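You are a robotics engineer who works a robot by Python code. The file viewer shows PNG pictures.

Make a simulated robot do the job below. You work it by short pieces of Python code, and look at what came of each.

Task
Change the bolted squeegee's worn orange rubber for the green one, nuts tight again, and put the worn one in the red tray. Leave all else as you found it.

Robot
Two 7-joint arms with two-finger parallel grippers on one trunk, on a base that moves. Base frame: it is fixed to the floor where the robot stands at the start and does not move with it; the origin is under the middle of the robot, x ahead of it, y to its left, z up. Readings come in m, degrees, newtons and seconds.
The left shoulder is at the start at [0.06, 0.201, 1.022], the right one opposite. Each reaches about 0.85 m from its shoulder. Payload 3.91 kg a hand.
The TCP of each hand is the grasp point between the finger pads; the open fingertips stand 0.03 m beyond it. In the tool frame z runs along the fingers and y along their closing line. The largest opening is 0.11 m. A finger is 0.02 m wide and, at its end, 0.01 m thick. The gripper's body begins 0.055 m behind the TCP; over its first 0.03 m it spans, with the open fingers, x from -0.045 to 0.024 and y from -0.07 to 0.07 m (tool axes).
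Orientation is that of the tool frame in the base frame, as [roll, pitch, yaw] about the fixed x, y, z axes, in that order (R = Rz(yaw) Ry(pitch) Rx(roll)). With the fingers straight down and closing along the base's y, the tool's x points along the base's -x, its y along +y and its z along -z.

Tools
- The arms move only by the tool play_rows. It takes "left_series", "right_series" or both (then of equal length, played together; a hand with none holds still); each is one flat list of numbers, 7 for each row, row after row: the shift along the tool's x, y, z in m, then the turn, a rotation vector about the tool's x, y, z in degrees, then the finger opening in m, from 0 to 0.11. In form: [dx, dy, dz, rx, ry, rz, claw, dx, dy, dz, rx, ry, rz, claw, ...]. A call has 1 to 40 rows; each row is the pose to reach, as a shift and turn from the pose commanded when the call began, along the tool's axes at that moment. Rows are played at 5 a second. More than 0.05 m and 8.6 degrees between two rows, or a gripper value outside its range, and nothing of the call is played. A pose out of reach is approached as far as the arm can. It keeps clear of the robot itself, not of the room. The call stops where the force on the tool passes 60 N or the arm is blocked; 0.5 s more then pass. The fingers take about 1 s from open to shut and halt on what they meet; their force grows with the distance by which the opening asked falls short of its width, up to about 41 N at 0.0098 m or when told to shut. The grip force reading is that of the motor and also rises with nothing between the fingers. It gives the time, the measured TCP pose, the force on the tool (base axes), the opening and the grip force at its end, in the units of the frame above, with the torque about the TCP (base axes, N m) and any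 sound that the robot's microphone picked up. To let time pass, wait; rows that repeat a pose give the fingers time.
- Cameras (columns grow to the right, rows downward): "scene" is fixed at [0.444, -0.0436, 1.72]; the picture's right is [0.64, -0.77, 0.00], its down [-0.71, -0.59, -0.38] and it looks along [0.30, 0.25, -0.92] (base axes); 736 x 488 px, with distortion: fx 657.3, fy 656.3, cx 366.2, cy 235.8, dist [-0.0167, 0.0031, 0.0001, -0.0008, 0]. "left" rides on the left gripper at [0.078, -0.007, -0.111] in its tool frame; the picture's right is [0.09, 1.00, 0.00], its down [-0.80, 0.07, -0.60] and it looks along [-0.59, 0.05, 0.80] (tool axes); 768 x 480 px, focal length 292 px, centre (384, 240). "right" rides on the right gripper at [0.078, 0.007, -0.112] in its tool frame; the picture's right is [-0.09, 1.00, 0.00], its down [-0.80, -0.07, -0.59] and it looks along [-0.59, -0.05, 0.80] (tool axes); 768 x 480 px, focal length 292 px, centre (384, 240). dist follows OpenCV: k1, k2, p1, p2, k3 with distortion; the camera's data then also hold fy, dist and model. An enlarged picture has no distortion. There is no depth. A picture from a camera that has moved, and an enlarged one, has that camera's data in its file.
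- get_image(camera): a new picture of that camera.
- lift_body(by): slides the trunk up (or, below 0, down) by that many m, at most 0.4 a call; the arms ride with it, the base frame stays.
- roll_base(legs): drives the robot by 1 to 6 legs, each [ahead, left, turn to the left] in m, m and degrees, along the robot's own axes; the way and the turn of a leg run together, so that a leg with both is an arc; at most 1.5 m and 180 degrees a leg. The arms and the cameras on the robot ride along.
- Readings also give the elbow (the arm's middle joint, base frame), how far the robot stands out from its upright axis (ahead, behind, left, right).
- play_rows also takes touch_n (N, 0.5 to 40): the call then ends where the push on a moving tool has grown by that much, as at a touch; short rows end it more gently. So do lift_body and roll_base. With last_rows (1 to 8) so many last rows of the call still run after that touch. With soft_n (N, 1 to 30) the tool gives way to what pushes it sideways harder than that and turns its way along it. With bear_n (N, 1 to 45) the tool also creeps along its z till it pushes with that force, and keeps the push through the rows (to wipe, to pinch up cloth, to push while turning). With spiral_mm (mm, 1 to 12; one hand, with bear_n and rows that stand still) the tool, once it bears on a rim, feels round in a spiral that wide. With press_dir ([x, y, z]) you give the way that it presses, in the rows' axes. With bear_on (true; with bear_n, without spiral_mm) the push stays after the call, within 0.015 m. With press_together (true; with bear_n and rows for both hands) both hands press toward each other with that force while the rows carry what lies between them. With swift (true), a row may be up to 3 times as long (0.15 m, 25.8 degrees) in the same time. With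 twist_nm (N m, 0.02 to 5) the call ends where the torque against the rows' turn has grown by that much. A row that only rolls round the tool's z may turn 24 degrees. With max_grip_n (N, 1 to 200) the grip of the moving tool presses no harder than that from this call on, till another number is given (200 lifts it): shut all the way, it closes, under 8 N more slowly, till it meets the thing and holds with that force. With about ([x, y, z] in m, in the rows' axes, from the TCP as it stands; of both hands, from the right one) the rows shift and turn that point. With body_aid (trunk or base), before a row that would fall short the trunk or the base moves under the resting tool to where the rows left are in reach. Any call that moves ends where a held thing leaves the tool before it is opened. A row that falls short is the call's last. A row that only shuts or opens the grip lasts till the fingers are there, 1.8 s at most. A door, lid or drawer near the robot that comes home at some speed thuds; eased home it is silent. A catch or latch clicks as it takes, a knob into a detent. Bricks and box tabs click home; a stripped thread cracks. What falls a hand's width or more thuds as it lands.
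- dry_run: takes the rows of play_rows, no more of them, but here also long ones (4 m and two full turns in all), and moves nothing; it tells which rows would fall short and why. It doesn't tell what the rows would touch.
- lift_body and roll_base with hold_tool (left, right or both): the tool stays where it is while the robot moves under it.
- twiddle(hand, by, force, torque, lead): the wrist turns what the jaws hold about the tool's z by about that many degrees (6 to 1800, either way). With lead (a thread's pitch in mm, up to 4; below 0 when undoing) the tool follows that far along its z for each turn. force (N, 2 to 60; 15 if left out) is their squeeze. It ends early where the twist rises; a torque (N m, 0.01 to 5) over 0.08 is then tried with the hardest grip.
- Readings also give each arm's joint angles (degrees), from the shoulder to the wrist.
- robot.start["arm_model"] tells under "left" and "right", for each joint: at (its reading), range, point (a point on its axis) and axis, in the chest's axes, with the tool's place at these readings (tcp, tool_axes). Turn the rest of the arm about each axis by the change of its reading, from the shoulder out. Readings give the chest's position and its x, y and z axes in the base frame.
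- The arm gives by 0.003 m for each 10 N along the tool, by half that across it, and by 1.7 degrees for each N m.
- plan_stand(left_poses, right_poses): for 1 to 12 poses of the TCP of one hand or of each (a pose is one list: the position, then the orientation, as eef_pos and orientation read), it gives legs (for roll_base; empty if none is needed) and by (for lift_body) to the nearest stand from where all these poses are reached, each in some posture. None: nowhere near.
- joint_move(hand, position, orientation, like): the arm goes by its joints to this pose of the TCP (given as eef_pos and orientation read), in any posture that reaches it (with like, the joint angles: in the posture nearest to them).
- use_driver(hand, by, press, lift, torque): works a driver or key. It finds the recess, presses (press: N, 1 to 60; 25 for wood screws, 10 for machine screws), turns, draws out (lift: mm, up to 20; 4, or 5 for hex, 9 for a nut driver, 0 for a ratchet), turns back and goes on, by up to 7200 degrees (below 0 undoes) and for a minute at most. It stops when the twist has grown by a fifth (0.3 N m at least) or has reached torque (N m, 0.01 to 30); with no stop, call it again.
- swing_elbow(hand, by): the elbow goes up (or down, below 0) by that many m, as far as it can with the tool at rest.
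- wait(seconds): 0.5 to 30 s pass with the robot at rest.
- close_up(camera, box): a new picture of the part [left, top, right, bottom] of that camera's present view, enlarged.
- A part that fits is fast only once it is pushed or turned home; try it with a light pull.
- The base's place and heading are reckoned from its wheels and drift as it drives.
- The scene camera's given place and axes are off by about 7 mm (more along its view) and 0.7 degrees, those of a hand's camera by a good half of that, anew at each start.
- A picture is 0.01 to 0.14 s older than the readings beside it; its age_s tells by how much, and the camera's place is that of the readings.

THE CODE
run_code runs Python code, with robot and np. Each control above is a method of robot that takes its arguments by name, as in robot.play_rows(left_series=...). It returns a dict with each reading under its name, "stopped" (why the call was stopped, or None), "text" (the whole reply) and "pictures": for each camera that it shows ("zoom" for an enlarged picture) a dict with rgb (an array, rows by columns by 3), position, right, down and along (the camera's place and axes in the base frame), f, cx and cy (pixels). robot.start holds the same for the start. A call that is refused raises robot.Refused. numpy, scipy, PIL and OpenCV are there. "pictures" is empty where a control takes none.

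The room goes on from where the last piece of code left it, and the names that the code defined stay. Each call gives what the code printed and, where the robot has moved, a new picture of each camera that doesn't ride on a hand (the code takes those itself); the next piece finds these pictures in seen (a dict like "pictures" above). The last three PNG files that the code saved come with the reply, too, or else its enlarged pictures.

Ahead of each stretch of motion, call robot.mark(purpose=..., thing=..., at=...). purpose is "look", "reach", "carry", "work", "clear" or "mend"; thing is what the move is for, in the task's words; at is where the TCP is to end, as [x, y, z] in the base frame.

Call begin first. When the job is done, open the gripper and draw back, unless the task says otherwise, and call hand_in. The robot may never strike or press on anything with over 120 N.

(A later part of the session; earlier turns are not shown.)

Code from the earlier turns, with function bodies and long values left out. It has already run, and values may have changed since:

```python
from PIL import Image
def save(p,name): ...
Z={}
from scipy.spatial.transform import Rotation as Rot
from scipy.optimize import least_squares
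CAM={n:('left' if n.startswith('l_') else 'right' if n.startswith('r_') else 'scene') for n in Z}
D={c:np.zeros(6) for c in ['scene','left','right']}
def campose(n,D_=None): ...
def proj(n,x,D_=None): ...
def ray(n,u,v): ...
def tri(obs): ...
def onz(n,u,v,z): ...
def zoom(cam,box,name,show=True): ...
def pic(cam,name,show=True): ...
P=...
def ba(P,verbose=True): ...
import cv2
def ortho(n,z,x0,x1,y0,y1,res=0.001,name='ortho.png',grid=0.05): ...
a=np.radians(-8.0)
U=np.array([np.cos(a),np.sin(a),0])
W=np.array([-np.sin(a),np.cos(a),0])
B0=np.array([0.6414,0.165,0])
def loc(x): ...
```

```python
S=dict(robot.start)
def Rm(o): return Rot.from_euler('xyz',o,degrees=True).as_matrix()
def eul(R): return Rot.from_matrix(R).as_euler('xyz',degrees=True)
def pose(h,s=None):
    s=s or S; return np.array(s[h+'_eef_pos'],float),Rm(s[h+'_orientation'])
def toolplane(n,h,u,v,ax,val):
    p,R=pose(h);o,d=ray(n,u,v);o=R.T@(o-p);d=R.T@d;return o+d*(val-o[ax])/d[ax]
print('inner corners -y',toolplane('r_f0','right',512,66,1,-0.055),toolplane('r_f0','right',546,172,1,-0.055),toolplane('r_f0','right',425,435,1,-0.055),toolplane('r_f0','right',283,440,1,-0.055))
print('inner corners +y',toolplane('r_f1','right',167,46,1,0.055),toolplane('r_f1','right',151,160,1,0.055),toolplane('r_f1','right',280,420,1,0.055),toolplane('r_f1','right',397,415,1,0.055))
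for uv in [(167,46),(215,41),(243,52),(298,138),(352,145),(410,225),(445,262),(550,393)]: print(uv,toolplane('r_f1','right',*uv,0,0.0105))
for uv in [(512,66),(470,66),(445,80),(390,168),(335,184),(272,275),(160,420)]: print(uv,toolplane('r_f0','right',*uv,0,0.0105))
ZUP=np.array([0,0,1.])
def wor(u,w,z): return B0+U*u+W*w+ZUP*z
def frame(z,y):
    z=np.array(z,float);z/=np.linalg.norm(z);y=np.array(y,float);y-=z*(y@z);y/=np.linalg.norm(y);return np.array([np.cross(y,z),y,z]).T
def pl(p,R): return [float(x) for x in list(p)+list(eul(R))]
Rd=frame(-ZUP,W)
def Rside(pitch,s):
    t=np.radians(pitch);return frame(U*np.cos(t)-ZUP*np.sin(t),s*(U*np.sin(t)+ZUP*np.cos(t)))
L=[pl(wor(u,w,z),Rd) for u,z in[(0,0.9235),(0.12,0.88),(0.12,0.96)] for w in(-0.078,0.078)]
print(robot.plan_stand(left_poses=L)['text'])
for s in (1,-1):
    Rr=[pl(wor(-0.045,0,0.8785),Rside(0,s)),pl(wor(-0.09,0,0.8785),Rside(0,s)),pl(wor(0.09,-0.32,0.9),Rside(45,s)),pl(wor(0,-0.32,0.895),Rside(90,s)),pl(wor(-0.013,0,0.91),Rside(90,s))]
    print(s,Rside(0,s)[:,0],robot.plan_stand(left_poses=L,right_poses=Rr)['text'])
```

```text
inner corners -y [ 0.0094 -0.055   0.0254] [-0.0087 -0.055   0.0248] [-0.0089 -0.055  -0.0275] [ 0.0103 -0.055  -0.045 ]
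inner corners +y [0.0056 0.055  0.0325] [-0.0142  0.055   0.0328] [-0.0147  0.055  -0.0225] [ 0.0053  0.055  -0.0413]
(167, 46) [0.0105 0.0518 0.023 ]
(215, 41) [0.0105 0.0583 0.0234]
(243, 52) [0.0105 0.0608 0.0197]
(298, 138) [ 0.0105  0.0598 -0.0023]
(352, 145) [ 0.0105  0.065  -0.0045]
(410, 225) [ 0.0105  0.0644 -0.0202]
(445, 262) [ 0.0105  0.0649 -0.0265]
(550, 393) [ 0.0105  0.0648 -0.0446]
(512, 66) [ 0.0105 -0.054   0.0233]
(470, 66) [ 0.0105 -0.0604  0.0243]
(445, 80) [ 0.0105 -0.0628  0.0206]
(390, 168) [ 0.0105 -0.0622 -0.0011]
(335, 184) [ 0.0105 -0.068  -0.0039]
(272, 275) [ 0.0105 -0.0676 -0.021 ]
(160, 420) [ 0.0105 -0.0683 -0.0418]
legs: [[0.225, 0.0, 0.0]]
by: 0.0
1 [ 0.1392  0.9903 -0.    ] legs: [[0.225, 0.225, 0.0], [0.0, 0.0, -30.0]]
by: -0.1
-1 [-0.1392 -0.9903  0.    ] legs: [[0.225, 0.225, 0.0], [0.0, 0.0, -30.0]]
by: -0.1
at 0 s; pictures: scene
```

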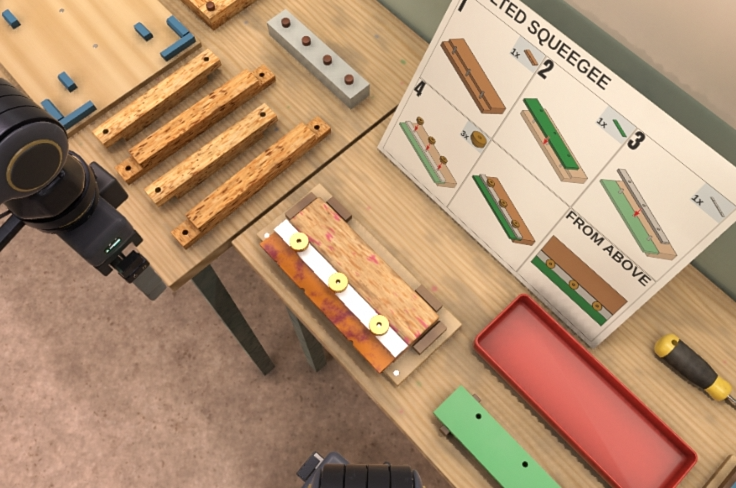

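```python
AM=robot.start['arm_model']
def skewrot(a,t):
    K=np.array([[0,-a[2],a[1]],[a[2],0,-a[0]],[-a[1],a[0],0]]);return np.eye(3)+np.sin(t)*K+(1-np.cos(t))*K@K
MM={h:dict(at=np.array(AM[h]['at']),rng=np.array(AM[h]['range']),pt=np.array(AM[h]['point']),ax=np.array([np.array(a)/np.linalg.norm(a) for a in AM[h]['axis']]),tcp=np.array(AM[h]['tcp']),R=np.array(AM[h]['tool_axes']).T) for h in AM}
def fk(h,q,full=False):
    m=MM[h];R=np.eye(3);t=np.zeros(3);pts=[];axs=[]
    for i in range(7):
        pts.append(R@m['pt'][i]+t);axs.append(R@m['ax'][i])
        Ri=skewrot(m['ax'][i],np.radians(q[i]-m['at'][i]));t=t+R@(m['pt'][i]-Ri@m['pt'][i]);R=R@Ri
    return (R@m['tcp']+t,R@m['R'],np.array(pts),np.array(axs)) if full else (R@m['tcp']+t,R@m['R'])
def ik(h,p,R,stand,q0=None,wreg=0.003):
    x,y,th,z=stand;Rc=Rm([0,0,th]);pc=Rc.T@(p-np.array([x+0.004,y,z]));Rt=Rc.T@R
    m=MM[h];mid=m['rng'].mean(1);half=(m['rng'][:,1]-m['rng'][:,0])/2
    q=np.array(m['at'] if q0 is None else q0,float)
    for it in range(80):
        pp,RR,pts,axs=fk(h,q,True)
        e=np.r_[pc-pp,0.3*Rot.from_matrix(Rt@RR.T).as_rotvec()]
        J=np.r_[np.cross(axs,pp-pts).T,0.3*axs.T]
        Ji=J.T@np.linalg.inv(J@J.T+1e-4*np.eye(6))
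        n=(q-mid)/half
        dq=Ji@e+(np.eye(7)-Ji@J)@(-0.15*n**5)*(it<65)
        dq*=min(1,0.3/np.abs(dq).max())
        q=np.clip(q+np.degrees(dq),m['rng'][:,0],m['rng'][:,1])
    return q,np.linalg.norm(e),np.min(half[:6]-np.abs(q-mid)[:6]),Rc@pts[3]+[x,y,z]
for stand in [(0.15,0,0,1.02),(0.2,0.1,-8,1.02),(0.2,0.15,-8,1.02),(0.2,0.2,-8,1.02),(0.2,0.15,-8,0.92),(0.2,0.15,-8,1.12),(0.15,0.15,-8,1.0)]:
    print(stand)
    for nm,h,p,R in [('nutC','left',wor(0,-.078,.9235),Rd),('nutA','left',wor(0,.078,.9235),Rd),('parkC','left',wor(.11,-.078,.93),Rd),('parkA','left',wor(.11,.078,.93),Rd),
        ('side','right',wor(-.045,0,.8785),Rside(0,-1)),('side10','right',wor(-.045,0,.8785),Rside(10,-1)),('sidepre','right',wor(-.08,0,.8785),Rside(0,-1)),('tray','right',wor(.09,-.32,.9),Rside(45,-1)),('green','right',wor(0,-.32,.9),Rside(90,-1)),('greenon','right',wor(-.013,0,.95),Rside(90,-1))]:
        q,e,mg,el=ik(h,p,R,stand);print('  ',nm,np.round(q),'%.4f %.0f'%(e,mg),el)
```

```text
(0.15, 0, 0, 1.02)
   nutC [-17.  38.   3.  93. -25.  58.  26.] 0.0000 57 [0.4062 0.2362 1.292 ]
   nutA [ -1.  32.  -2.  91. -22.  59.   4.] 0.0000 56 [0.3873 0.2956 1.2909]
   parkC [-17.  53.   1.  63. -21.  71.  17.] 0.0000 44 [0.468  0.1969 1.2365]
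   parkA [ -3.  49.  -3.  61. -19.  72.  -1.] 0.0000 43 [0.4633 0.2641 1.2328]
   side [-79.  87. -22.  89. -93.  70.  68.] 0.0000 31 [0.2709 0.1035 1.1504]
   side10 [-76.  81. -18.  91. -92.  64.  63.] 0.0000 37 [0.2868 0.0833 1.1835]
   sidepre [-83.  86. -19.  91. -90.  73.  68.] 0.0000 32 [0.2504 0.1051 1.155 ]
   tray [ -12.   34.   -2.  118. -120.   31.   33.] 0.0000 34 [ 0.3943 -0.2599  1.2963]
   green [ -2.  32.  12. 105. -33.  53. -47.] 0.0000 47 [ 0.3874 -0.2943  1.2915]
   greenon [-38.  64.  13.  57. -26.  77. -28.] 0.0000 38 [ 0.4475 -0.0802  1.2255]
(0.2, 0.1, -8, 1.02)
   nutC [-23.  35.   5. 102. -25.  55.  44.] 0.0000 50 [0.4668 0.2888 1.3057]
   nutA [ -6.  24.  -1. 108. -25.  53.  21.] 0.0000 44 [0.4311 0.3637 1.3166]
   parkC [-20.  48.   1.  76. -22.  66.  32.] 0.0000 49 [0.5173 0.2546 1.2637]
   parkA [ -6.  38.  -2.  82. -21.  63.  14.] 0.0000 52 [0.5006 0.3324 1.2778]
   side [ -85.   83.  -19.  110. -101.   74.   84.] 0.0000 35 [0.2984 0.1836 1.1764]
   side10 [ -81.   75.  -15.  112. -103.   67.   79.] 0.0000 40 [0.3174 0.1548 1.2135]
   sidepre [-89.  82. -15. 112. -97.  76.  84.] 0.0000 36 [0.2789 0.1853 1.1804]
   tray [  17.   31.   23.  123. -128.   32.   21.] 0.0000 29 [ 0.3744 -0.2769  1.2748]
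   green [  4.  27.  12. 109. -33.  52. -60.] 0.0000 43 [ 0.3658 -0.2421  1.299 ]
   greenon [-34.  52.  17.  80. -29.  69. -28.] 0.0000 46 [ 0.4558 -0.0698  1.2683]
(0.2, 0.15, -8, 1.02)
   nutC [-27.  41.   6.  95. -24.  58.  48.] 0.0000 57 [0.4782 0.3053 1.2958]
   nutA [-12.  27.   1. 106. -25.  54.  29.] 0.0000 46 [0.4464 0.3922 1.3132]
   parkC [-24.  53.   2.  69. -21.  68.  35.] 0.0000 47 [0.524  0.2712 1.2495]
   parkA [-10.  41.  -1.  80. -21.  64.  20.] 0.0000 51 [0.51   0.3585 1.2725]
   side [ -84.   82.  -21.  118. -106.   74.   94.] 0.0000 34 [0.3078 0.2304 1.1779]
   side10 [ -79.   74.  -17.  121. -110.   68.   88.] 0.0000 31 [0.3278 0.1968 1.2192]
   sidepre [ -87.   82.  -17.  120. -101.   77.   94.] 0.0000 32 [0.2865 0.2334 1.1815]
   tray [  34.   31.   35.  121. -127.   29.   10.] 0.0000 31 [ 0.3466 -0.2692  1.2569]
   green [ 10.  26.  11. 108. -32.  52. -69.] 0.0000 44 [ 0.3536 -0.2061  1.2977]
   greenon [-29.  47.  17.  86. -30.  66. -31.] 0.0000 49 [ 0.4458 -0.0563  1.2799]
(0.2, 0.2, -8, 1.02)
   nutC [-32.  47.   6.  88. -24.  60.  51.] 0.0000 55 [0.4862 0.3197 1.2829]
   nutA [-17.  32.   3. 103. -25.  55.  35.] 0.0000 49 [0.4616 0.4165 1.3078]
   parkC [-28.  59.   2.  60. -20.  72.  38.] 0.0000 43 [0.5281 0.285  1.2306]
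   parkA [-15.  45.   0.  76. -21.  65.  25.] 0.0000 50 [0.519  0.3813 1.2646]
   side [ -81.   83.  -24.  126. -112.   76.  103.] 0.0000 26 [0.3233 0.2784 1.173 ]
   side10 [ -76.   73.  -20.  128. -117.   70.   96.] 0.0000 24 [0.3447 0.2391 1.2198]
   sidepre [ -85.   83.  -19.  128. -106.   78.  103.] 0.0000 24 [0.2992 0.2841 1.175 ]
   tray [  48.   33.   43.  117. -124.   25.   -2.] 0.0000 35 [ 0.3192 -0.2476  1.2413]
   green [ 16.  25.  10. 104. -31.  53. -78.] 0.0000 48 [ 0.3453 -0.1689  1.2941]
   greenon [-23.  42.  17.  92. -30.  65. -35.] 0.0000 50 [ 0.4324 -0.0395  1.2887]
(0.2, 0.15, -8, 0.92)
   nutC [-31.  34.   6.  87. -20.  73.  44.] 0.0000 42 [0.4441 0.3243 1.2184]
   nutA [-16.  19.   2.  97. -21.  71.  26.] 0.0000 44 [0.4031 0.406  1.2305]
   parkC [-29.  48.  -1.  59. -17.  83.  32.] 0.0000 32 [0.4989 0.2722 1.1734]
   parkA [-15.  36.  -3.  71. -18.  79.  17.] 0.0000 36 [0.4808 0.3583 1.1957]
   side [ -84.   62.  -22.  124. -109.   73.   79.] 0.0000 28 [0.2925 0.1583 1.172 ]
   side10 [ -77.   53.  -15.  124. -108.   68.   70.] 0.0000 28 [0.3132 0.1089 1.2019]
   sidepre [ -87.   61.  -17.  126. -104.   76.   79.] 0.0000 26 [0.275  0.1577 1.1763]
   tray [ -6.  13.  -6. 116. -73.  14. -31.] 0.0000 36 [ 0.2905 -0.1737  1.232 ]
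   green [  5.  16.  10. 100. -25.  68. -75.] 0.0000 47 [ 0.3062 -0.1886  1.2225]
   greenon [-35.  40.  15.  76. -23.  81. -36.] 0.0000 34 [ 0.4111 -0.0551  1.2052]
(0.2, 0.15, -8, 1.12)
   nutC [-26.  52.   2.  99. -29.  43.  51.] 0.0000 53 [0.5168 0.2702 1.3565]
   nutA [-10.  40.  -3. 109. -30.  37.  32.] 0.0000 43 [0.5045 0.3647 1.3768]
   parkC [-21.  62.   2.  73. -24.  56.  37.] 0.0000 56 [0.5533 0.2568 1.3087]
   parkA [ -7.  51.  -2.  83. -24.  51.  22.] 0.0000 64 [0.5483 0.3474 1.3329]
   side [ -80.  100.  -18.  107. -104.   78.   99.] 0.0000 18 [0.3319 0.2585 1.1794]
   side10 [ -77.   92.  -16.  111. -109.   71.   97.] 0.0000 26 [0.3478 0.2424 1.2198]
   sidepre [-85. 100. -14. 109. -99.  79. 100.] 0.0000 18 [0.3058 0.2656 1.1805]
   tray [  51.   58.   48.  119. -146.   47.    5.] 0.0000 18 [ 0.3729 -0.3508  1.2101]
   green [ 13.  39.   8. 110. -43.  38. -61.] 0.0000 42 [ 0.4145 -0.2211  1.3514]
   greenon [-26.  56.  16.  91. -37.  54. -26.] 0.0000 61 [ 0.4858 -0.0426  1.34  ]
(0.15, 0.15, -8, 1.0)
   nutC [-26.  44.   4.  84. -22.  64.  41.] 0.0000 51 [0.4419 0.2991 1.2648]
   nutA [-11.  32.   0.  94. -23.  60.  23.] 0.0000 55 [0.4165 0.3832 1.2827]
   parkC [-24.  59.  -0.  52. -18.  77.  29.] 0.0000 38 [0.4917 0.2548 1.2033]
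   parkA [-10.  48.  -2.  64. -19.  72.  15.] 0.0000 43 [0.4836 0.343  1.2299]
   side [ -79.   79.  -26.  114. -113.   69.   90.] 0.0000 38 [0.2812 0.2155 1.1705]
   side10 [ -75.   71.  -22.  116. -115.   63.   83.] 0.0000 36 [0.2983 0.1782 1.2106]
   sidepre [ -83.   79.  -23.  117. -108.   72.   90.] 0.0000 35 [0.2612 0.219  1.1757]
   tray [  13.   30.   13.  110. -115.   19.    6.] 0.0000 42 [ 0.325  -0.2174  1.2604]
   green [  9.  31.  12.  96. -31.  59. -71.] 0.0000 56 [ 0.3303 -0.2044  1.265 ]
   greenon [-30.  51.  15.  73. -28.  73. -38.] 0.0000 42 [ 0.4114 -0.0422  1.2455]
at 0 s; pictures: none, as the robot has not moved
```

```python
from scipy.spatial.transform import Slerp
from scipy.interpolate import BSpline
pic('right','r_0',False);pic('left','l_0',False)
for uv in [(148,90),(476,110),(508,80)]: print('foot',onz('r_0',*uv,0))
def dense(wps,blend=0.03,n=400):
    # wps: list of (p,R,gap); rounded corners; returns samples
    ps=np.array([w[0] for w in wps]);gs=np.array([w[2] for w in wps]);Rs=Rot.from_matrix([w[1] for w in wps])
    seg=np.array([max(np.linalg.norm(ps[i+1]-ps[i]),0.2*(Rs[i].inv()*Rs[i+1]).magnitude(),1e-4) for i in range(len(wps)-1)])
    k=np.r_[0,np.cumsum(seg)];s=np.linspace(0,k[-1],n)
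    qs=Rs.as_quat()
    sl=Slerp(k,Rs)
    def at(s):
        s=np.clip(np.atleast_1d(s),0,k[-1]);q=sl(s).as_matrix().reshape(-1,9)
        return np.c_[np.stack([np.interp(s,k,ps[:,j]) for j in range(3)],1),q,np.interp(s,k,gs)]
    X=at(s);bl=np.broadcast_to(blend,(max(len(wps)-2,0),))
    for i in range(1,len(wps)-1):
        b=min(bl[i-1],seg[i-1]*(0.5 if i>1 else 0.9),seg[i]*(0.5 if i<len(wps)-2 else 0.9))
        m=np.abs(s-k[i])<b
        if b>0 and m.any():
            t=((s[m]-k[i]+b)/(2*b))[:,None];X[m]=(1-t)**2*at(k[i]-b)+2*t*(1-t)*at(k[i])+t**2*at(k[i]+b)
    return s,X
def mkrows(h,wps,speed=0.15,blend=0.03,n=None,start=None):
    p0,R0=start[:2] if start else pose(h); g0=start[2] if start else GAP[h]
    s,X=dense([(p0,R0,g0)]+list(wps),blend)
    if n is None: n=int(np.clip(np.ceil(s[-1]/speed*5*1.35),2,40))
    tt=np.linspace(0,1,501);v=np.minimum(1,np.minimum(tt/0.22,(1-tt)/0.3));c=np.cumsum(v);c/=c[-1]
    rows=[]
    for i in range(1,n+1):
        si=np.interp(i/n,tt,c)*s[-1];x=np.array([np.interp(si,s,X[:,j]) for j in range(13)])
        u_,_,vt=np.linalg.svd(x[3:12].reshape(3,3));R=u_@vt
        rows+=list(R0.T@(x[:3]-p0))+list(Rot.from_matrix(R0.T@R).as_rotvec(degrees=True))+[float(np.clip(x[12],0,0.11))]
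    return [float(r) for r in rows]
GAP={'left':0.11,'right':0.11}
def Rs2(pitch,yaw): return Rm([0,0,yaw])@Rside(pitch,-1)
def tostand(p,R,st):
    Rc=Rm([0,0,st[2]]);return Rc.T@(p-np.array([st[0],st[1],0])),Rc.T@R
for st in [(0.16,0,0),(0.16,0.06,-8),(0.17,0.12,-15)]:
  for yaw in (15,30,40):
    R=Rs2(0,yaw);g=wor(-0.02,0,0.8785)-0.03*R[:,2]
    w=[(g-0.08*R[:,2],R),(g,R),(g+[0,0,0.04],R),(wor(0.09,-0.32,0.92),Rs2(40,yaw))]
    w=[tostand(p,R,st)+(0.02,) for p,R in w]
    r=robot.dry_run(right_series=mkrows('right',w,n=30));print(st,yaw,r['text'])
```

```text
foot [ 0.4789 -0.8982  0.    ]
foot [0.6451 0.279  0.    ]
foot [0.5549 0.3806 0.    ]
(0.16, 0, 0) 15 right hand would fall short: row 13, 14, 15 (row 13: the arm would meet the other arm; short by 0.015 m and 7.0 degrees; another posture of the arm reaches the last pose; with body_aid the robot looks for a place from which the rows are in reach)
(0.16, 0, 0) 30 right hand would fall short: row 15, 16, 21, 22, 23 (row 15: the arm would meet the robot's body; short by 0.021 m and 6.0 degrees; another posture of the arm reaches the last pose; with body_aid the robot looks for a place from which the rows are in reach)
(0.16, 0, 0) 40 right hand would fall short: row 15, 19, 20, 21, 22, 23, 24, 25, 26, 27, 28, 29, 30 (row 15: the arm would meet the robot's body; short by 0.009 m and 4.0 degrees; another posture of the arm reaches the last pose; with body_aid the robot looks for a place from which the rows are in reach)
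(0.16, 0.06, -8) 15 right hand would fall short: row 13, 14, 15, 16 (row 13: the arm would meet the other arm; short by 0.006 m and 3.0 degrees; another posture of the arm reaches the last pose; with body_aid the robot looks for a place from which the rows are in reach)
(0.16, 0.06, -8) 30 right hand would fall short: row 15, 16, 20, 21, 22, 23, 24, 25, 26, 27, 28, 29, 30 (row 15: the arm would meet the robot's body; short by 0.015 m and 6.0 degrees; another posture of the arm reaches the last pose; with body_aid the robot looks for a place from which the rows are in reach)
(0.16, 0.06, -8) 40 right hand would fall short: row 15, 19, 20, 21, 22, 23, 24, 25, 26, 27, 28, 29, 30 (row 15: the arm would meet the robot's body; short by 0.004 m and 2.0 degrees; another posture of the arm reaches the last pose; with body_aid the robot looks for a place from which the rows are in reach)
(0.17, 0.12, -15) 15 right hand would fall short: row 15, 16, 21 (row 15: the arm would meet the robot's body; short by 0.024 m and 6.0 degrees; another posture of the arm reaches the last pose; with body_aid the robot looks for a place from which the rows are in reach)
(0.17, 0.12, -15) 30 right hand would fall short: row 15, 16, 19, 20, 21, 22, 23, 24, 25, 26, 27, 28, 29, 30 (row 15: the arm would meet the robot's body; short by 0.011 m and 5.0 degrees; another posture of the arm reaches the last pose; with body_aid the robot looks for a place from which the rows are in reach)
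(0.17, 0.12, -15) 40 right hand would fall short: row 17, 18, 19, 20, 21, 22, 23, 24, 25, 26, 27, 28, 29, 30 (row 17: the arm would meet the other arm; short by 0.028 m and 0.0 degrees; another posture of the arm reaches the last pose; with body_aid the robot looks for a place from which the rows are in reach)
at 0 s; pictures: scene
```

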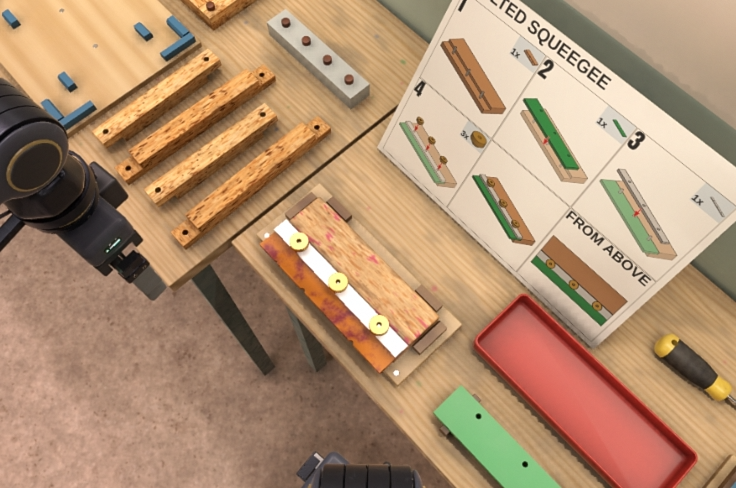

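```python
import re,time
def tostand(p,R,st):
    Rc=Rm([0,0,st[2]]);return Rc.T@(p-np.array([st[0],st[1],st[3]])),Rc.T@R
def short(t): return re.sub(r'; another posture.*|; with body_aid.*','',t)[:170]
t0=time.time()
for st in [(0.06,0,0,0),(0.1,0,0,0),(0.1,0,0,-0.1),(0.14,0,0,-0.1),(0.14,0,0,-0.18),(0.1,0.08,-8,0),(0.1,0.08,-8,-0.1),(0.14,0.08,-8,-0.1),(0.14,0.08,-8,-0.18)]:
  print(st)
  for nm,w in [('nuts',[(wor(0,.078,.96),Rd),(wor(0,.078,.9235),Rd),(wor(0,-.078,.9235),Rd),(wor(0.05,-.078,.95),Rd),(wor(0.05,.078,.95),Rd)]),('park',[(wor(.115,.078,.95),Rd),(wor(.115,.078,.88),Rd),(wor(.115,-.078,.88),Rd),(wor(.115,-.078,.95),Rd)])]:
    w=[tostand(p,R,st)+(0.04,) for p,R in w]
    print('   ',nm,short(robot.dry_run(left_series=mkrows('left',w,n=20,blend=0))['text']))
  for yaw in (10,30):
    R=Rs2(0,yaw);g=wor(-0.02,0,0.8785)-0.03*R[:,2]
    w=[(g-0.05*R[:,2],R),(g,R),(g+[0,0,0.04],R),(wor(0.09,-0.32,0.92),Rs2(40,yaw))]
    w=[tostand(p,R,st)+(0.02,) for p,R in w]
    lw=[tostand(wor(0,0.3,1.05),Rm([0,0,-90])@Rd,st)+(0.02,)]
    r=robot.dry_run(right_series=mkrows('right',w,n=30),left_series=mkrows('left',lw,n=8)+mkrows('left',lw,n=8)[-7:]*22);print('   ',yaw,short(r['text']))
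print(time.time()-t0)
```

```text
(0.06, 0, 0, 0)
    nuts every row is in reach
    park left hand would fall short: row 10 (row 10: joint 4 at its end (1 is at the shoulder); short by 0.012 m and 0.0 degrees
    10 left hand would fall short: row 7, 8, 9, 10, 11, 12, 13, 14, 15, 16, 17, 18, 19, 20, 21, 22, 23, 24, 25, 26, 27, 28, 29, 30 (row 7: joint 4 at its end (1 is at the should
    30 left hand would fall short: row 7, 8, 9, 10, 11, 12, 13, 14, 15, 16, 17, 18, 19, 20, 21, 22, 23, 24, 25, 26, 27, 28, 29, 30 (row 7: joint 4 at its end (1 is at the should
(0.1, 0, 0, 0)
    nuts every row is in reach
    park every row is in reach
    10 every row is in reach
    30 right hand would fall short: row 20, 21, 22, 23, 24, 25, 26, 27, 28, 29 (row 20: joint 5 at its end (1 is at the shoulder); short by 0.029 m and 3.0 degrees
(0.1, 0, 0, -0.1)
    nuts every row is in reach
    park every row is in reach
    10 left hand would fall short: row 7, 8, 9, 10, 11, 12, 13, 14, 15, 16, 17, 18, 19, 20, 21, 22, 23, 24, 25, 26, 27, 28, 29, 30 (row 7: joint 6 at its end (1 is at the should
    30 left hand would fall short: row 7, 8, 9, 10, 11, 12, 13, 14, 15, 16, 17, 18, 19, 20, 21, 22, 23, 24, 25, 26, 27, 28, 29, 30 (row 7: joint 6 at its end (1 is at the should
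(0.14, 0, 0, -0.1)
    nuts every row is in reach
    park every row is in reach
    10 every row is in reach
    30 every row is in reach
(0.14, 0, 0, -0.18)
    nuts every row is in reach
    park every row is in reach
    10 left hand would fall short: row 6, 7, 8, 9, 10, 11, 12, 13, 14, 15, 16, 17, 18, 19, 20, 21, 22, 23, 24, 25, 26, 27, 28, 29, 30 (row 6: joint 6 at its end (1 is at the sho
    30 left hand would fall short: row 6, 7, 8, 9, 10, 11, 12, 13, 14, 15, 16, 17, 18, 19, 20, 21, 22, 23, 24, 25, 26, 27, 28, 29, 30 (row 6: joint 6 at its end (1 is at the sho
(0.1, 0.08, -8, 0)
    nuts every row is in reach
    park every row is in reach
    10 every row is in reach
    30 right hand would fall short: row 19, 20, 21, 22, 23, 24, 25, 26, 27, 28, 29, 30 (row 19: joint 5 at its end (1 is at the shoulder); short by 0.038 m and 4.0 degrees
(0.1, 0.08, -8, -0.1)
    nuts every row is in reach
    park every row is in reach
    10 every row is in reach
    30 right hand would fall short: row 18, 19, 20, 21, 22, 23 (row 18: joint 5 at its end (1 is at the shoulder); short by 0.019 m and 2.0 degrees
(0.14, 0.08, -8, -0.1)
    nuts every row is in reach
    park every row is in reach
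    10 every row is in reach
    30 every row is in reach
(0.14, 0.08, -8, -0.18)
    nuts every row is in reach
    park every row is in reach
    10 left hand would fall short: row 7, 8, 9, 10, 11, 12, 13, 14, 15, 16, 17, 18, 19, 20, 21, 22, 23, 24, 25, 26, 27, 28, 29, 30 (row 7: joint 6 at its end (1 is at the should
    30 left hand would fall short: row 7, 8, 9, 10, 11, 12, 13, 14, 15, 16, 17, 18, 19, 20, 21, 22, 23, 24, 25, 26, 27, 28, 29, 30 (row 7: joint 6 at its end (1 is at the should
6.188404321670532
at 0 s; pictures: scene
```

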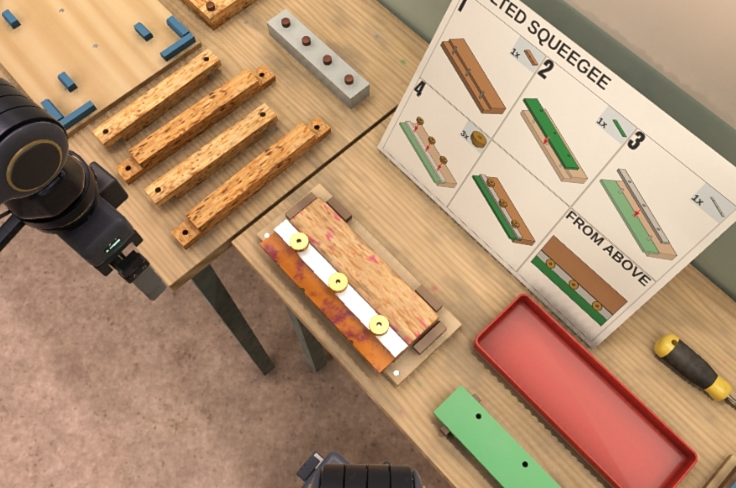

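```python
for st in [(0.14,0,0,-0.1),(0.13,0.03,0,-0.08),(0.12,0.03,0,-0.05),(0.11,0.02,0,0.0),(0.13,0.06,-6,-0.08)]:
  print(st)
  for yaw in (0,10,20):
    R=Rs2(0,yaw);g=wor(-0.016,0,0.8785)-0.03*R[:,2]
    w=[(g-0.05*R[:,2],R),(g,R),(g+[0,0,0.04],R),(wor(0.09,-0.32,0.92),Rs2(40,yaw)),(wor(0.03,-0.32,0.96),Rs2(70,0)),(wor(0.004,-0.32,0.897),Rs2(90,0)),(wor(0.004,-0.32,0.96),Rs2(90,0)),(wor(-0.013,0.01,0.96),Rs2(90,0)),(wor(-0.013,0.01,0.91),Rs2(90,0))]
    w=[tostand(p,R,st)+(0.02,) for p,R in w]
    lw=[tostand(wor(-0.03,0.28,0.99),Rm([0,0,-90])@Rd,st)+(0.02,)]
    r=robot.dry_run(right_series=mkrows('right',w,n=40,blend=0),left_series=mkrows('left',lw,n=8)+mkrows('left',lw,n=8)[-7:]*32);print('   ',yaw,short(r['text']))
```

```text
(0.14, 0, 0, -0.1)
    0 every row is in reach
    10 every row is in reach
    20 every row is in reach
(0.13, 0.03, 0, -0.08)
    0 every row is in reach
    10 every row is in reach
    20 every row is in reach
(0.12, 0.03, 0, -0.05)
    0 every row is in reach
    10 every row is in reach
    20 every row is in reach
(0.11, 0.02, 0, 0.0)
    0 every row is in reach
    10 every row is in reach
    20 every row is in reach
(0.13, 0.06, -6, -0.08)
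    0 every row is in reach
    10 every row is in reach
    20 every row is in reach
at 0 s; pictures: scene
```

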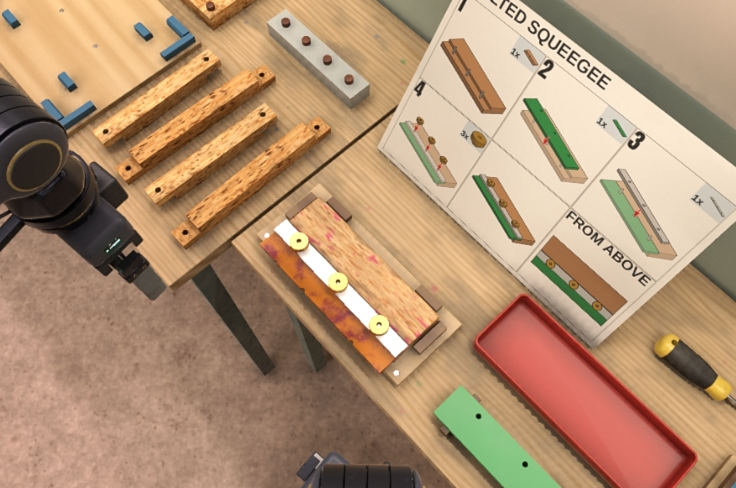

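```python
def upd(r,show=('left','right')):
    for k,v in r.items():
        if k not in('pictures',): S[k]=v
    if r.get('stopped'): print('STOPPED:',r['stopped'])
    ex=[l for l in r['text'].split('\n') if not re.match(r'(t:|left_|right_|trunk travel|robot x|stands out|chest )',l)]
    if ex: print(' | '.join(ex))
    for h in show:
        print('t %.1f'%S['t'],h,'pos',S[h+'_eef_pos'],'loc',loc(S[h+'_eef_pos']),'ori',S[h+'_orientation'],'F',S[h+'_force'],'T',S[h+'_torque'],'gap',S[h+'_finger_gap'],'grip',S[h+'_grip_force'],'q',S[h+'_joint angles'])
    return r
def mark(purpose,thing,at): robot.mark(purpose=purpose,thing=thing,at=[float(x) for x in at])
mark('reach','nuts of the bolted squeegee',np.array(S['left_eef_pos'])+[0.115,0.02,0])
r=upd(robot.roll_base(legs=[[0.115,0.02,0]]));print(r['text'])
pic('left','l_1');pic('right','r_1')
```

```text
t 1.8 left pos [0.5867, 0.3381, 1.1104] loc [-0.0783  0.1638  1.1104] ori [180.0, -0.1, 180.0] F [1.3, -0.3, -0.1] T [-0.02, 0.04, -0.02] gap 0.1101 grip 0.0 q [0.6, 17.1, -0.7, 74.1, -19.8, 88.4, -0.8]
t 1.8 right pos [0.5557, -0.0211, 1.048] loc [-0.059  -0.1962  1.048 ] ori [-179.9, 0.0, -179.9] F [-0.5, 0.1, 0.2] T [0.01, 0.0, 0.01] gap 0.1099 grip 0.0 q [-28.3, 28.9, 3.9, 86.3, -19.4, 76.6, 38.4]
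t: 1.8
left_eef_pos: [0.5867, 0.3381, 1.1104]
left_orientation: [180.0, -0.1, 180.0]
left_force: [1.3, -0.3, -0.1]
left_torque: [-0.02, 0.04, -0.02]
left_finger_gap: 0.1101
left_grip_force: 0.0
left_joint angles: [0.6, 17.1, -0.7, 74.1, -19.8, 88.4, -0.8]
left_elbow: [0.2725, 0.3336, 1.3277]
right_eef_pos: [0.5557, -0.0211, 1.048]
right_orientation: [-179.9, 0.0, -179.9]
right_force: [-0.5, 0.1, 0.2]
right_torque: [0.01, 0.0, 0.01]
right_finger_gap: 0.1099
right_grip_force: 0.0
right_joint angles: [-28.3, 28.9, 3.9, 86.3, -19.4, 76.6, 38.4]
right_elbow: [0.315, -0.2069, 1.326]
trunk travel left (down, up): [-0.466, 0.124]
robot x, y, heading: [0.1156, 0.0215, -0.1]
stands out: [0.519, 0.287, 0.388, 0.3]
chest position: [0.1147, 0.0219, 1.0216]
chest axes: [[1.0, -0.0004, -0.0017], [0.0004, 1.0, -0.0006], [0.0017, 0.0006, 1.0]]
at 2 s; pictures: scene, l_1.png, r_1.png
```

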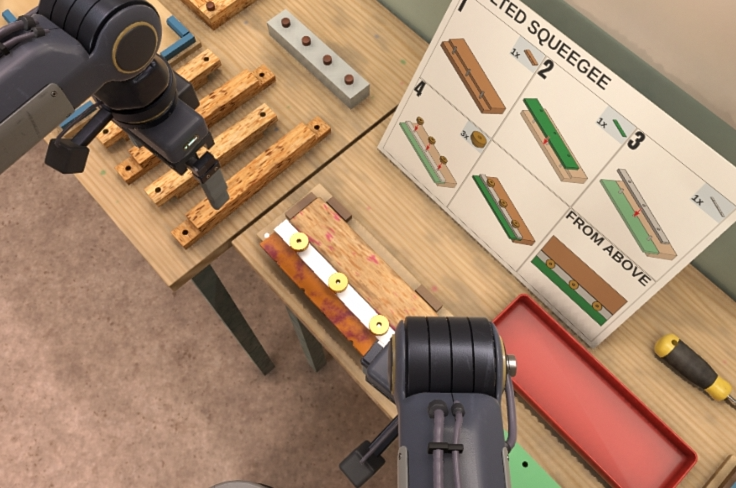

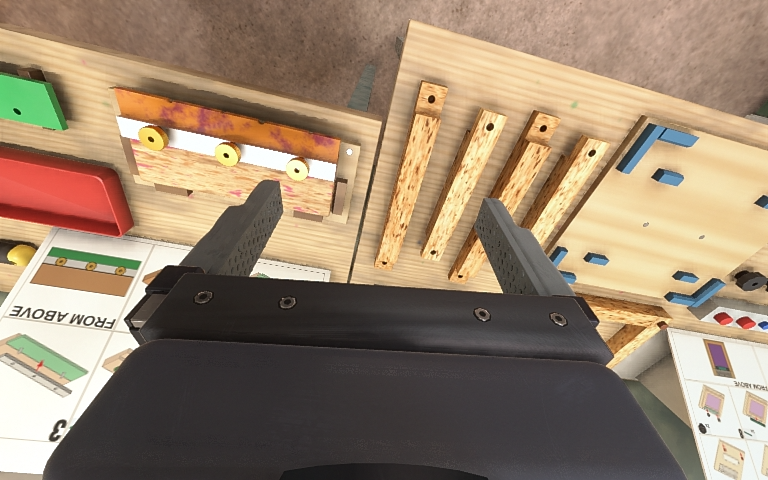

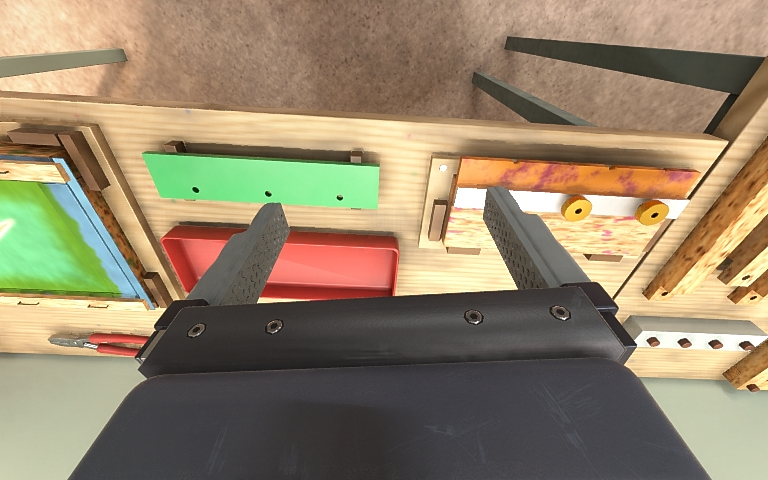

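```python
POSE={}
_zoom=zoom
def zoom(cam,box,name,show=True):
    p=_zoom(cam,box,name,show)
    if cam!='scene': POSE[name]=pose(cam)+(S[cam+'_finger_gap'],)
    return p
def zat(cam,x,name,mag=6,show=False):
    pic(cam,'_tmp',False);uv=proj('_tmp',x);H,Wd=Z['_tmp']['rgb'].shape[:2]
    w,h=Wd/mag,H/mag;l=int(np.clip(uv[0]-w/2,0,Wd-w));t=int(np.clip(uv[1]-h/2,0,H-h))
    return zoom(cam,[l,t,l+w,t+h],name,show)
def blob(n,uv,rad,dark=True,ch=None):
    im=np.asarray(Z[n]['rgb']).astype(float);g=cv2.GaussianBlur(im.mean(2) if ch is None else im[...,ch],(0,0),0.8)
    if not dark: g=255-g
    yy,xx=np.mgrid[:g.shape[0],:g.shape[1]];m=np.hypot(xx-uv[0],yy-uv[1])<rad
    gs=cv2.GaussianBlur(g,(0,0),rad/10);i=np.argmin(np.where(m,gs,999));y0,x0=np.unravel_index(i,g.shape)
    th=(gs[y0,x0]*0.45+np.percentile(g[m],65)*0.55)
    _,lab=cv2.connectedComponents(((g<th)&(np.hypot(xx-x0,yy-y0)<rad*1.3)).astype('uint8'))
    c=max(cv2.findContours((lab==lab[y0,x0]).astype('uint8'),cv2.RETR_EXTERNAL,cv2.CHAIN_APPROX_NONE)[0],key=len)
    e=cv2.fitEllipse(c);return np.array(e[0]),e
def montage(items,name,sz=60,k=2):
    T=[]
    for n,e in items:
        im=np.asarray(Z[n]['rgb']).astype('uint8');c=e[0]
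        t=cv2.warpAffine(im,np.array([[k,0,k*(sz-c[0])],[0,k,k*(sz-c[1])]],float),(2*sz*k,2*sz*k),flags=cv2.INTER_CUBIC)
        cv2.ellipse(t,((k*sz,k*sz),(e[1][0]*k,e[1][1]*k),e[2]),(0,255,255),1);cv2.putText(t,n,(2,14),0,0.5,(255,255,255));T.append(t)
    while len(T)%4: T.append(0*T[0])
    Image.fromarray(np.vstack([np.hstack(T[i:i+4]) for i in range(0,len(T),4)])).save(name)
X={'A':wor(0,.078,.906),'B':wor(0,0,.906),'C':wor(0,-.078,.906),'G1':wor(.0173,-.2424,.8715),'G2':wor(.0173,-.3205,.8715),'G3':wor(.0173,-.3985,.8715),'screwR':wor(-.0188,-.132,.8605),'screwL':wor(-.0188,.132,.8605)}
OBS={k:[] for k in X}
def observe(cam,tag,keys):
    it=[]
    for k in keys:
        n='%s_%s_%s'%(cam[0],tag,k);p=zat(cam,X[k],n);dist=(X[k]-p['position'])@p['along'];pr=proj(n,X[k])
        sc=k.startswith('screw');c,e=blob(n,pr,0.008*p['f']/dist,dark=not sc,ch=2 if sc else 1)
        OBS[k].append((n,*c));it.append((n,e));print(n,c,'pred off',c-pr,'dia mm',np.array(e[1])*dist/p['f']*1000)
    return it
it=observe('left','1',['A','B','C','G1','screwL'])+observe('right','1',['A','B','G1','G2','G3','screwR'])
montage(it,'m.png')
zoom('left',[190,170,350,290],'l_f0');zoom('left',[440,185,600,305],'l_f1')
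```

```text
l_1_A [388.4712 244.4225] pred off [1.8158 2.3543] dia mm [5.2377 7.0729]
l_1_B [391.1809 242.9898] pred off [1.8818 0.4562] dia mm [5.3437 7.5114]
l_1_C [389.7797 242.343 ] pred off [ 1.7436 -0.7541] dia mm [5.0628 8.2524]
l_1_G1 [102.784  243.0372] pred off [-4.0017 -2.3121] dia mm [ 5.1189 10.5603]
l_1_screwL [386.8886 245.0042] pred off [2.7424 2.3151] dia mm [6.6947 7.0696]
r_1_A [394.2638 241.224 ] pred off [ 5.489  -4.3926] dia mm [4.393  8.1444]
r_1_B [392.6669 240.621 ] pred off [ 4.063 -4.7  ] dia mm [4.7994 7.5709]
r_1_G1 [388.2828 244.3902] pred off [ 2.1755 -0.5125] dia mm [5.9516 7.3305]
r_1_G2 [384.0508 240.1894] pred off [-0.1562  0.1321] dia mm [5.1039 8.1632]
r_1_G3 [388.2817 239.4518] pred off [-0.7719 -1.4796] dia mm [5.503  8.3632]
r_1_screwR [391.2946 240.0112] pred off [ 3.0917 -3.0899] dia mm [6.3464 7.1359]
at 2 s; pictures: m.png, l_f0.png, l_f1.png
```

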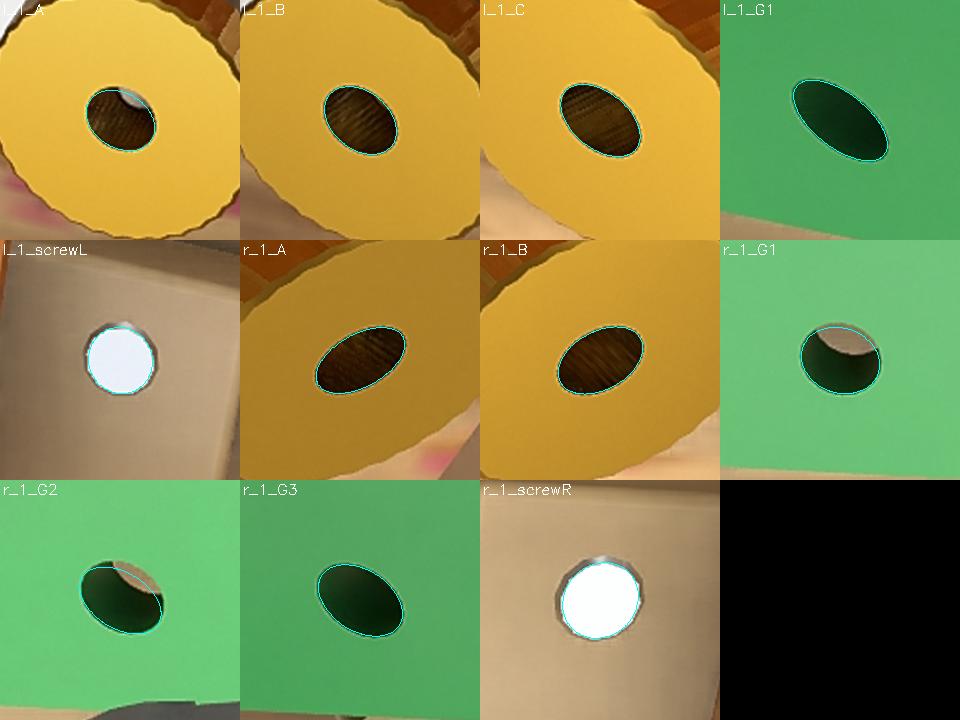

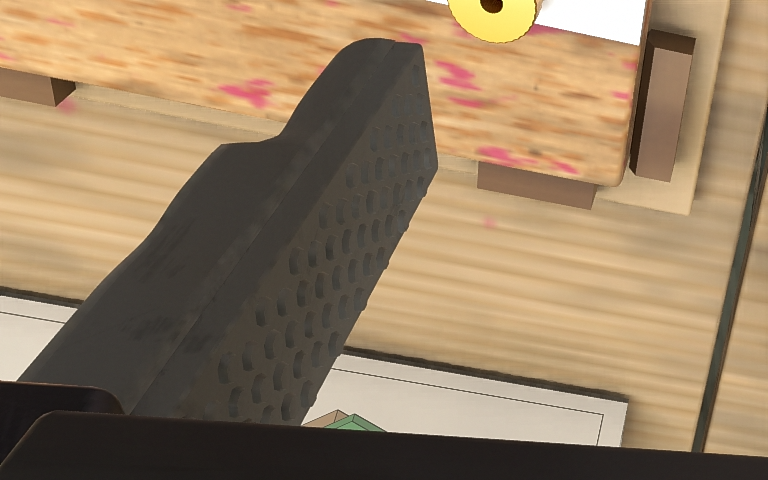

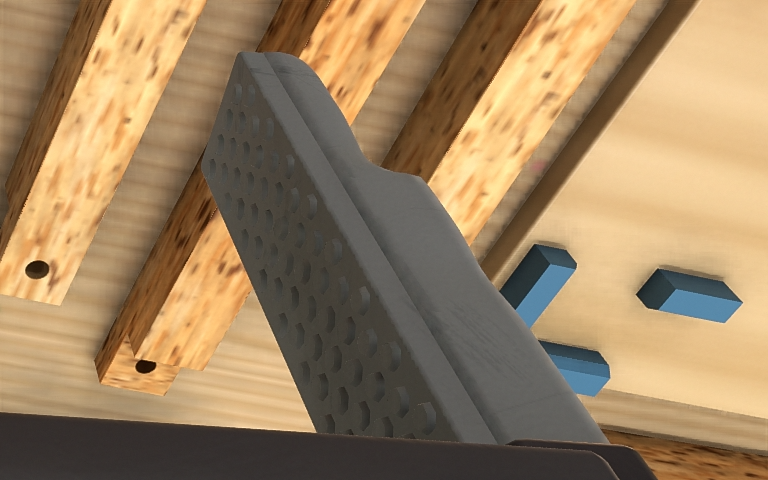

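```python
def blob(n,uv,rad,dark=True,ch=None):
    im=cv2.GaussianBlur(np.asarray(Z[n]['rgb']).astype(float),(0,0),0.8);g=im.mean(2) if ch is None else im[...,ch]
    if not dark: g=255-g
    yy,xx=np.mgrid[:g.shape[0],:g.shape[1]];m=np.hypot(xx-uv[0],yy-uv[1])<rad
    gs=cv2.GaussianBlur(g,(0,0),rad/10);i=np.argmin(np.where(m,gs,999));y0,x0=np.unravel_index(i,g.shape)
    near=np.hypot(xx-x0,yy-y0)<rad*1.3
    if dark:
        th=(gs[y0,x0]*0.45+np.percentile(g[m],65)*0.55)
        ref=np.median(im[(np.hypot(xx-x0,yy-y0)<rad)&(g>th)],0);mask=(np.linalg.norm(im-ref,axis=2)>0.17*np.linalg.norm(ref))&near
    else:
        mask=(g<(gs[y0,x0]*0.45+np.percentile(g[m],65)*0.55))&near
    mask=cv2.morphologyEx(mask.astype('uint8'),cv2.MORPH_OPEN,np.ones((3,3),'uint8'))
    _,lab=cv2.connectedComponents(mask)
    c=max(cv2.findContours((lab==lab[y0,x0]).astype('uint8'),cv2.RETR_EXTERNAL,cv2.CHAIN_APPROX_NONE)[0],key=len)
    e=cv2.fitEllipse(c);return np.array(e[0]),e
it=[]
for k in OBS:
    for j,(n,u,v) in enumerate(OBS[k]):
        p=Z[n];dist=(X[k]-p['position'])@p['along'];sc=k.startswith('screw');c,e=blob(n,(u,v),0.008*p['f']/dist,dark=not sc,ch=2 if sc else 1);OBS[k][j]=(n,*c);it.append((n,e))
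montage(it,'m.png')
for k in P: OBS.setdefault(k,[]).extend(P[k])
for n in ('r_f0','r_f1'): POSE[n]=pose('right',robot.start)+(0.11,)
FING=[('l_f0',-1,(421.5,43.5),(438,168),(302,425)),('l_f1',1,(239,53),(201,169),(317,432)),('r_f0',-1,(512.5,66),(546,172),(425,435)),('r_f1',1,(167,46),(151,160),(280,420))]
for n in ['l_f0','r_f0','r_1_A']:
    p,R,g=POSE[n];q=Z[n];print(n,R.T@(q['position']-p),R.T@q['right'],R.T@q['along'])
def station(n): return None if CAM[n]=='scene' else tuple(np.round(np.r_[Z[n]['position'],Z[n]['along']],3))
ST0={station('l_0'),station('r_0')}
E={}
def campose(n,D_=None,E_=None):
    D_=D_ or D; p=Z[n]; d=D_[CAM[n]]+(E if E_ is None else E_).get(station(n),0)
    R=np.array([p['right'],p['down'],p['along']]).T
    return np.array(p['position'])+R@d[:3], R@Rot.from_rotvec(d[3:]).as_matrix()
def proj(n,x,D_=None,E_=None):
    o,R=campose(n,D_,E_);p=Z[n];c=(np.array(x)-o)@R
    return np.stack([p['cx']+p['f']*c[...,0]/c[...,2],p['cy']+p['f']*c[...,1]/c[...,2]],-1)
FP=np.array([0.0095,0.029,0.0])
def ba(show=('A','B','C','G1','G2','G3','screwL','screwR')):
    global FP
    names=[k for k in OBS if len(OBS[k])>1];cams=list(D)
    sts=list({station(o[0]) for k in names for o in OBS[k]}-{None})
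    x0=np.concatenate([D[c] for c in cams]+[FP]+[np.zeros(6) for s in sts]+[tri(OBS[k])[0] for k in names])
    sig={'scene':[.004,.004,.007]+[np.radians(.4)]*3,'left':[.0023]*3+[np.radians(.25)]*3,'right':[.0023]*3+[np.radians(.25)]*3}
    ob=[(j,*o) for j,k in enumerate(names) for o in OBS[k]]
    J=np.array([o[0] for o in ob]);uv=np.array([o[2:] for o in ob]);ns=[o[1] for o in ob]
    ci=np.array([cams.index(CAM[n]) for n in ns]);si=np.array([sts.index(station(n)) if station(n) else -1 for n in ns])
    Rr=np.array([np.array([Z[n]['right'],Z[n]['down'],Z[n]['along']]).T for n in ns]);oo=np.array([Z[n]['position'] for n in ns]);ff=np.array([Z[n]['f'] for n in ns]);cc=np.array([[Z[n]['cx'],Z[n]['cy']] for n in ns])
    ss=np.array([([.001]*3+[np.radians(.15)]*3) if s in ST0 else ([.0003]*3+[np.radians(.07)]*3) for s in sts])
    def f(x):
        Dm=x[:18].reshape(3,6);D_=dict(zip(cams,Dm));a,zt,dg=x[18:21];Em=x[21:21+6*len(sts)].reshape(-1,6);Xs=x[21+6*len(sts):].reshape(-1,3)
        r=[D_[c]/sig[c] for c in cams]+[(Em/ss).ravel(),[(a-.0097)/.001,(zt-.0293)/.001,dg/.0005]]
        d=Dm[ci]+np.vstack([Em,np.zeros(6)])[si]
        c=np.einsum('nij,ni->nj',Rr,Xs[J]-oo)-d[:,:3];c=Rot.from_rotvec(d[:,3:]).inv().apply(c)
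        r.append(((cc+ff[:,None]*c[:,:2]/c[:,2:])-uv).ravel()/0.8)
        for n,s,c1,c2,e in FING:
            p,R,g=POSE[n];y=s*(g/2+dg)
            q=proj(n,p+np.array([[a,y,zt],[-a,y,zt],[-a,y,-0.03]])@R.T,D_,{})
            if c1: r.append((q[0]-c1)/2.5)
            if c2: r.append((q[1]-c2)/2.5)
            if e: t=q[2]-q[1];t/=np.linalg.norm(t);v=np.array(e)-q[1];r.append([(t[0]*v[1]-t[1]*v[0])/3])
        return np.concatenate(r)
    s=least_squares(f,x0,loss='soft_l1',x_scale=0.001);sd=np.sqrt(np.diag(np.linalg.inv(s.jac.T@s.jac)))
    for i,c in enumerate(cams): D[c]=s.x[6*i:6*i+6]; print(c,D[c][:3]*1000,np.degrees(D[c][3:]),'sd',sd[6*i:6*i+3]*1000)
    FP=s.x[18:21];print('finger',FP,'cost',s.cost,len(s.fun))
    for i,t in enumerate(sts): E[t]=s.x[21+6*i:27+6*i]
    print('max station corr',np.abs(np.array([E[t] for t in sts if t not in ST0])).max(0)*[1e3,1e3,1e3,57,57,57])
    for j,k in enumerate(names):
        X[k]=s.x[21+6*len(sts)+3*j:][:3]
        if k in show: print(k,X[k],loc(X[k]),'sd',sd[21+6*len(sts)+3*j:][:3]*1000,'res',np.round(tri(OBS[k])[1]*1000,2))
OBS['B'].append(('sq0a',503.5,444.5))
ba()
lw=[(X['A']+[0,0,0.06],Rd,0.045)]
RW=(wor(-0.10,-0.13,0.905),Rs2(0,10),0.06)
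lr=mkrows('left',lw,n=20);rr=mkrows('right',[RW],n=20)
print(robot.dry_run(left_series=lr,right_series=rr)['text'])
a=np.array(rr).reshape(-1,7);print(np.linalg.norm(np.diff(a[:,3:6],axis=0),axis=1).max())
```

```text
l_f0 [ 0.0797 -0.0069 -0.1136] [0.088  0.9961 0.0008] [-0.592   0.0517  0.8043]
r_f0 [ 0.078   0.0068 -0.1114] [-0.0907  0.9958  0.0005] [-0.5907 -0.0541  0.8051]
r_1_A [ 0.0779  0.0079 -0.1115] [-0.0893  0.9961  0.0018] [-0.5914 -0.0545  0.8046]
scene [-0.6794 -1.5887  8.6524] [0.4291 0.0055 0.2714] sd [2.6702 2.7698 1.7819]
left [ 1.0527 -1.0353 -0.1326] [ 0.009   0.0353 -0.1926] sd [0.4304 0.7275 1.2241]
right [ 0.817  -4.223  -0.7089] [-0.0072 -0.0001 -0.3566] sd [0.4745 0.7695 1.2279]
finger [ 0.0095  0.029  -0.    ] cost 17.48817770218441 199
max station corr [0.0597 0.056  0.031  0.0063 0.0067 0.0218]
A [0.6495 0.2437 0.9058] [-0.0029  0.0791  0.9058] sd [0.9631 0.5787 1.5559] res [0.04 0.02 0.23 0.2  0.12]
B [0.6389 0.1667 0.9056] [-0.0027  0.0013  0.9056] sd [0.9121 0.593  1.4581] res [0.06 0.07 0.11]
C [0.6282 0.0894 0.9053] [-0.0026 -0.0767  0.9053] sd [0.9221 0.5968 1.4716] res [0.03 0.09 0.08 0.08]
G1 [ 0.6225 -0.0753  0.8721] [ 0.0147 -0.2405  0.8721] sd [1.1121 0.736  1.7513] res [0.13 0.06 0.32 0.05 0.12]
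G2 [ 0.6118 -0.1526  0.8718] [ 0.0148 -0.3186  0.8718] sd [1.1907 0.9859 1.9178] res [0.15 0.51 0.3  0.13]
screwR [0.6022 0.0387 0.8603] [-0.0212 -0.1305  0.8603] sd [0.9924 0.6275 1.6584] res [0.06 0.04 0.08]
screwL [0.638  0.2998 0.8619] [-0.0221  0.133   0.8619] sd [1.0705 0.6251 1.8236] res [0.05 0.09 0.04]
every row is in reach
8.178818953987987
at 2 s; pictures: scene, m.png
```

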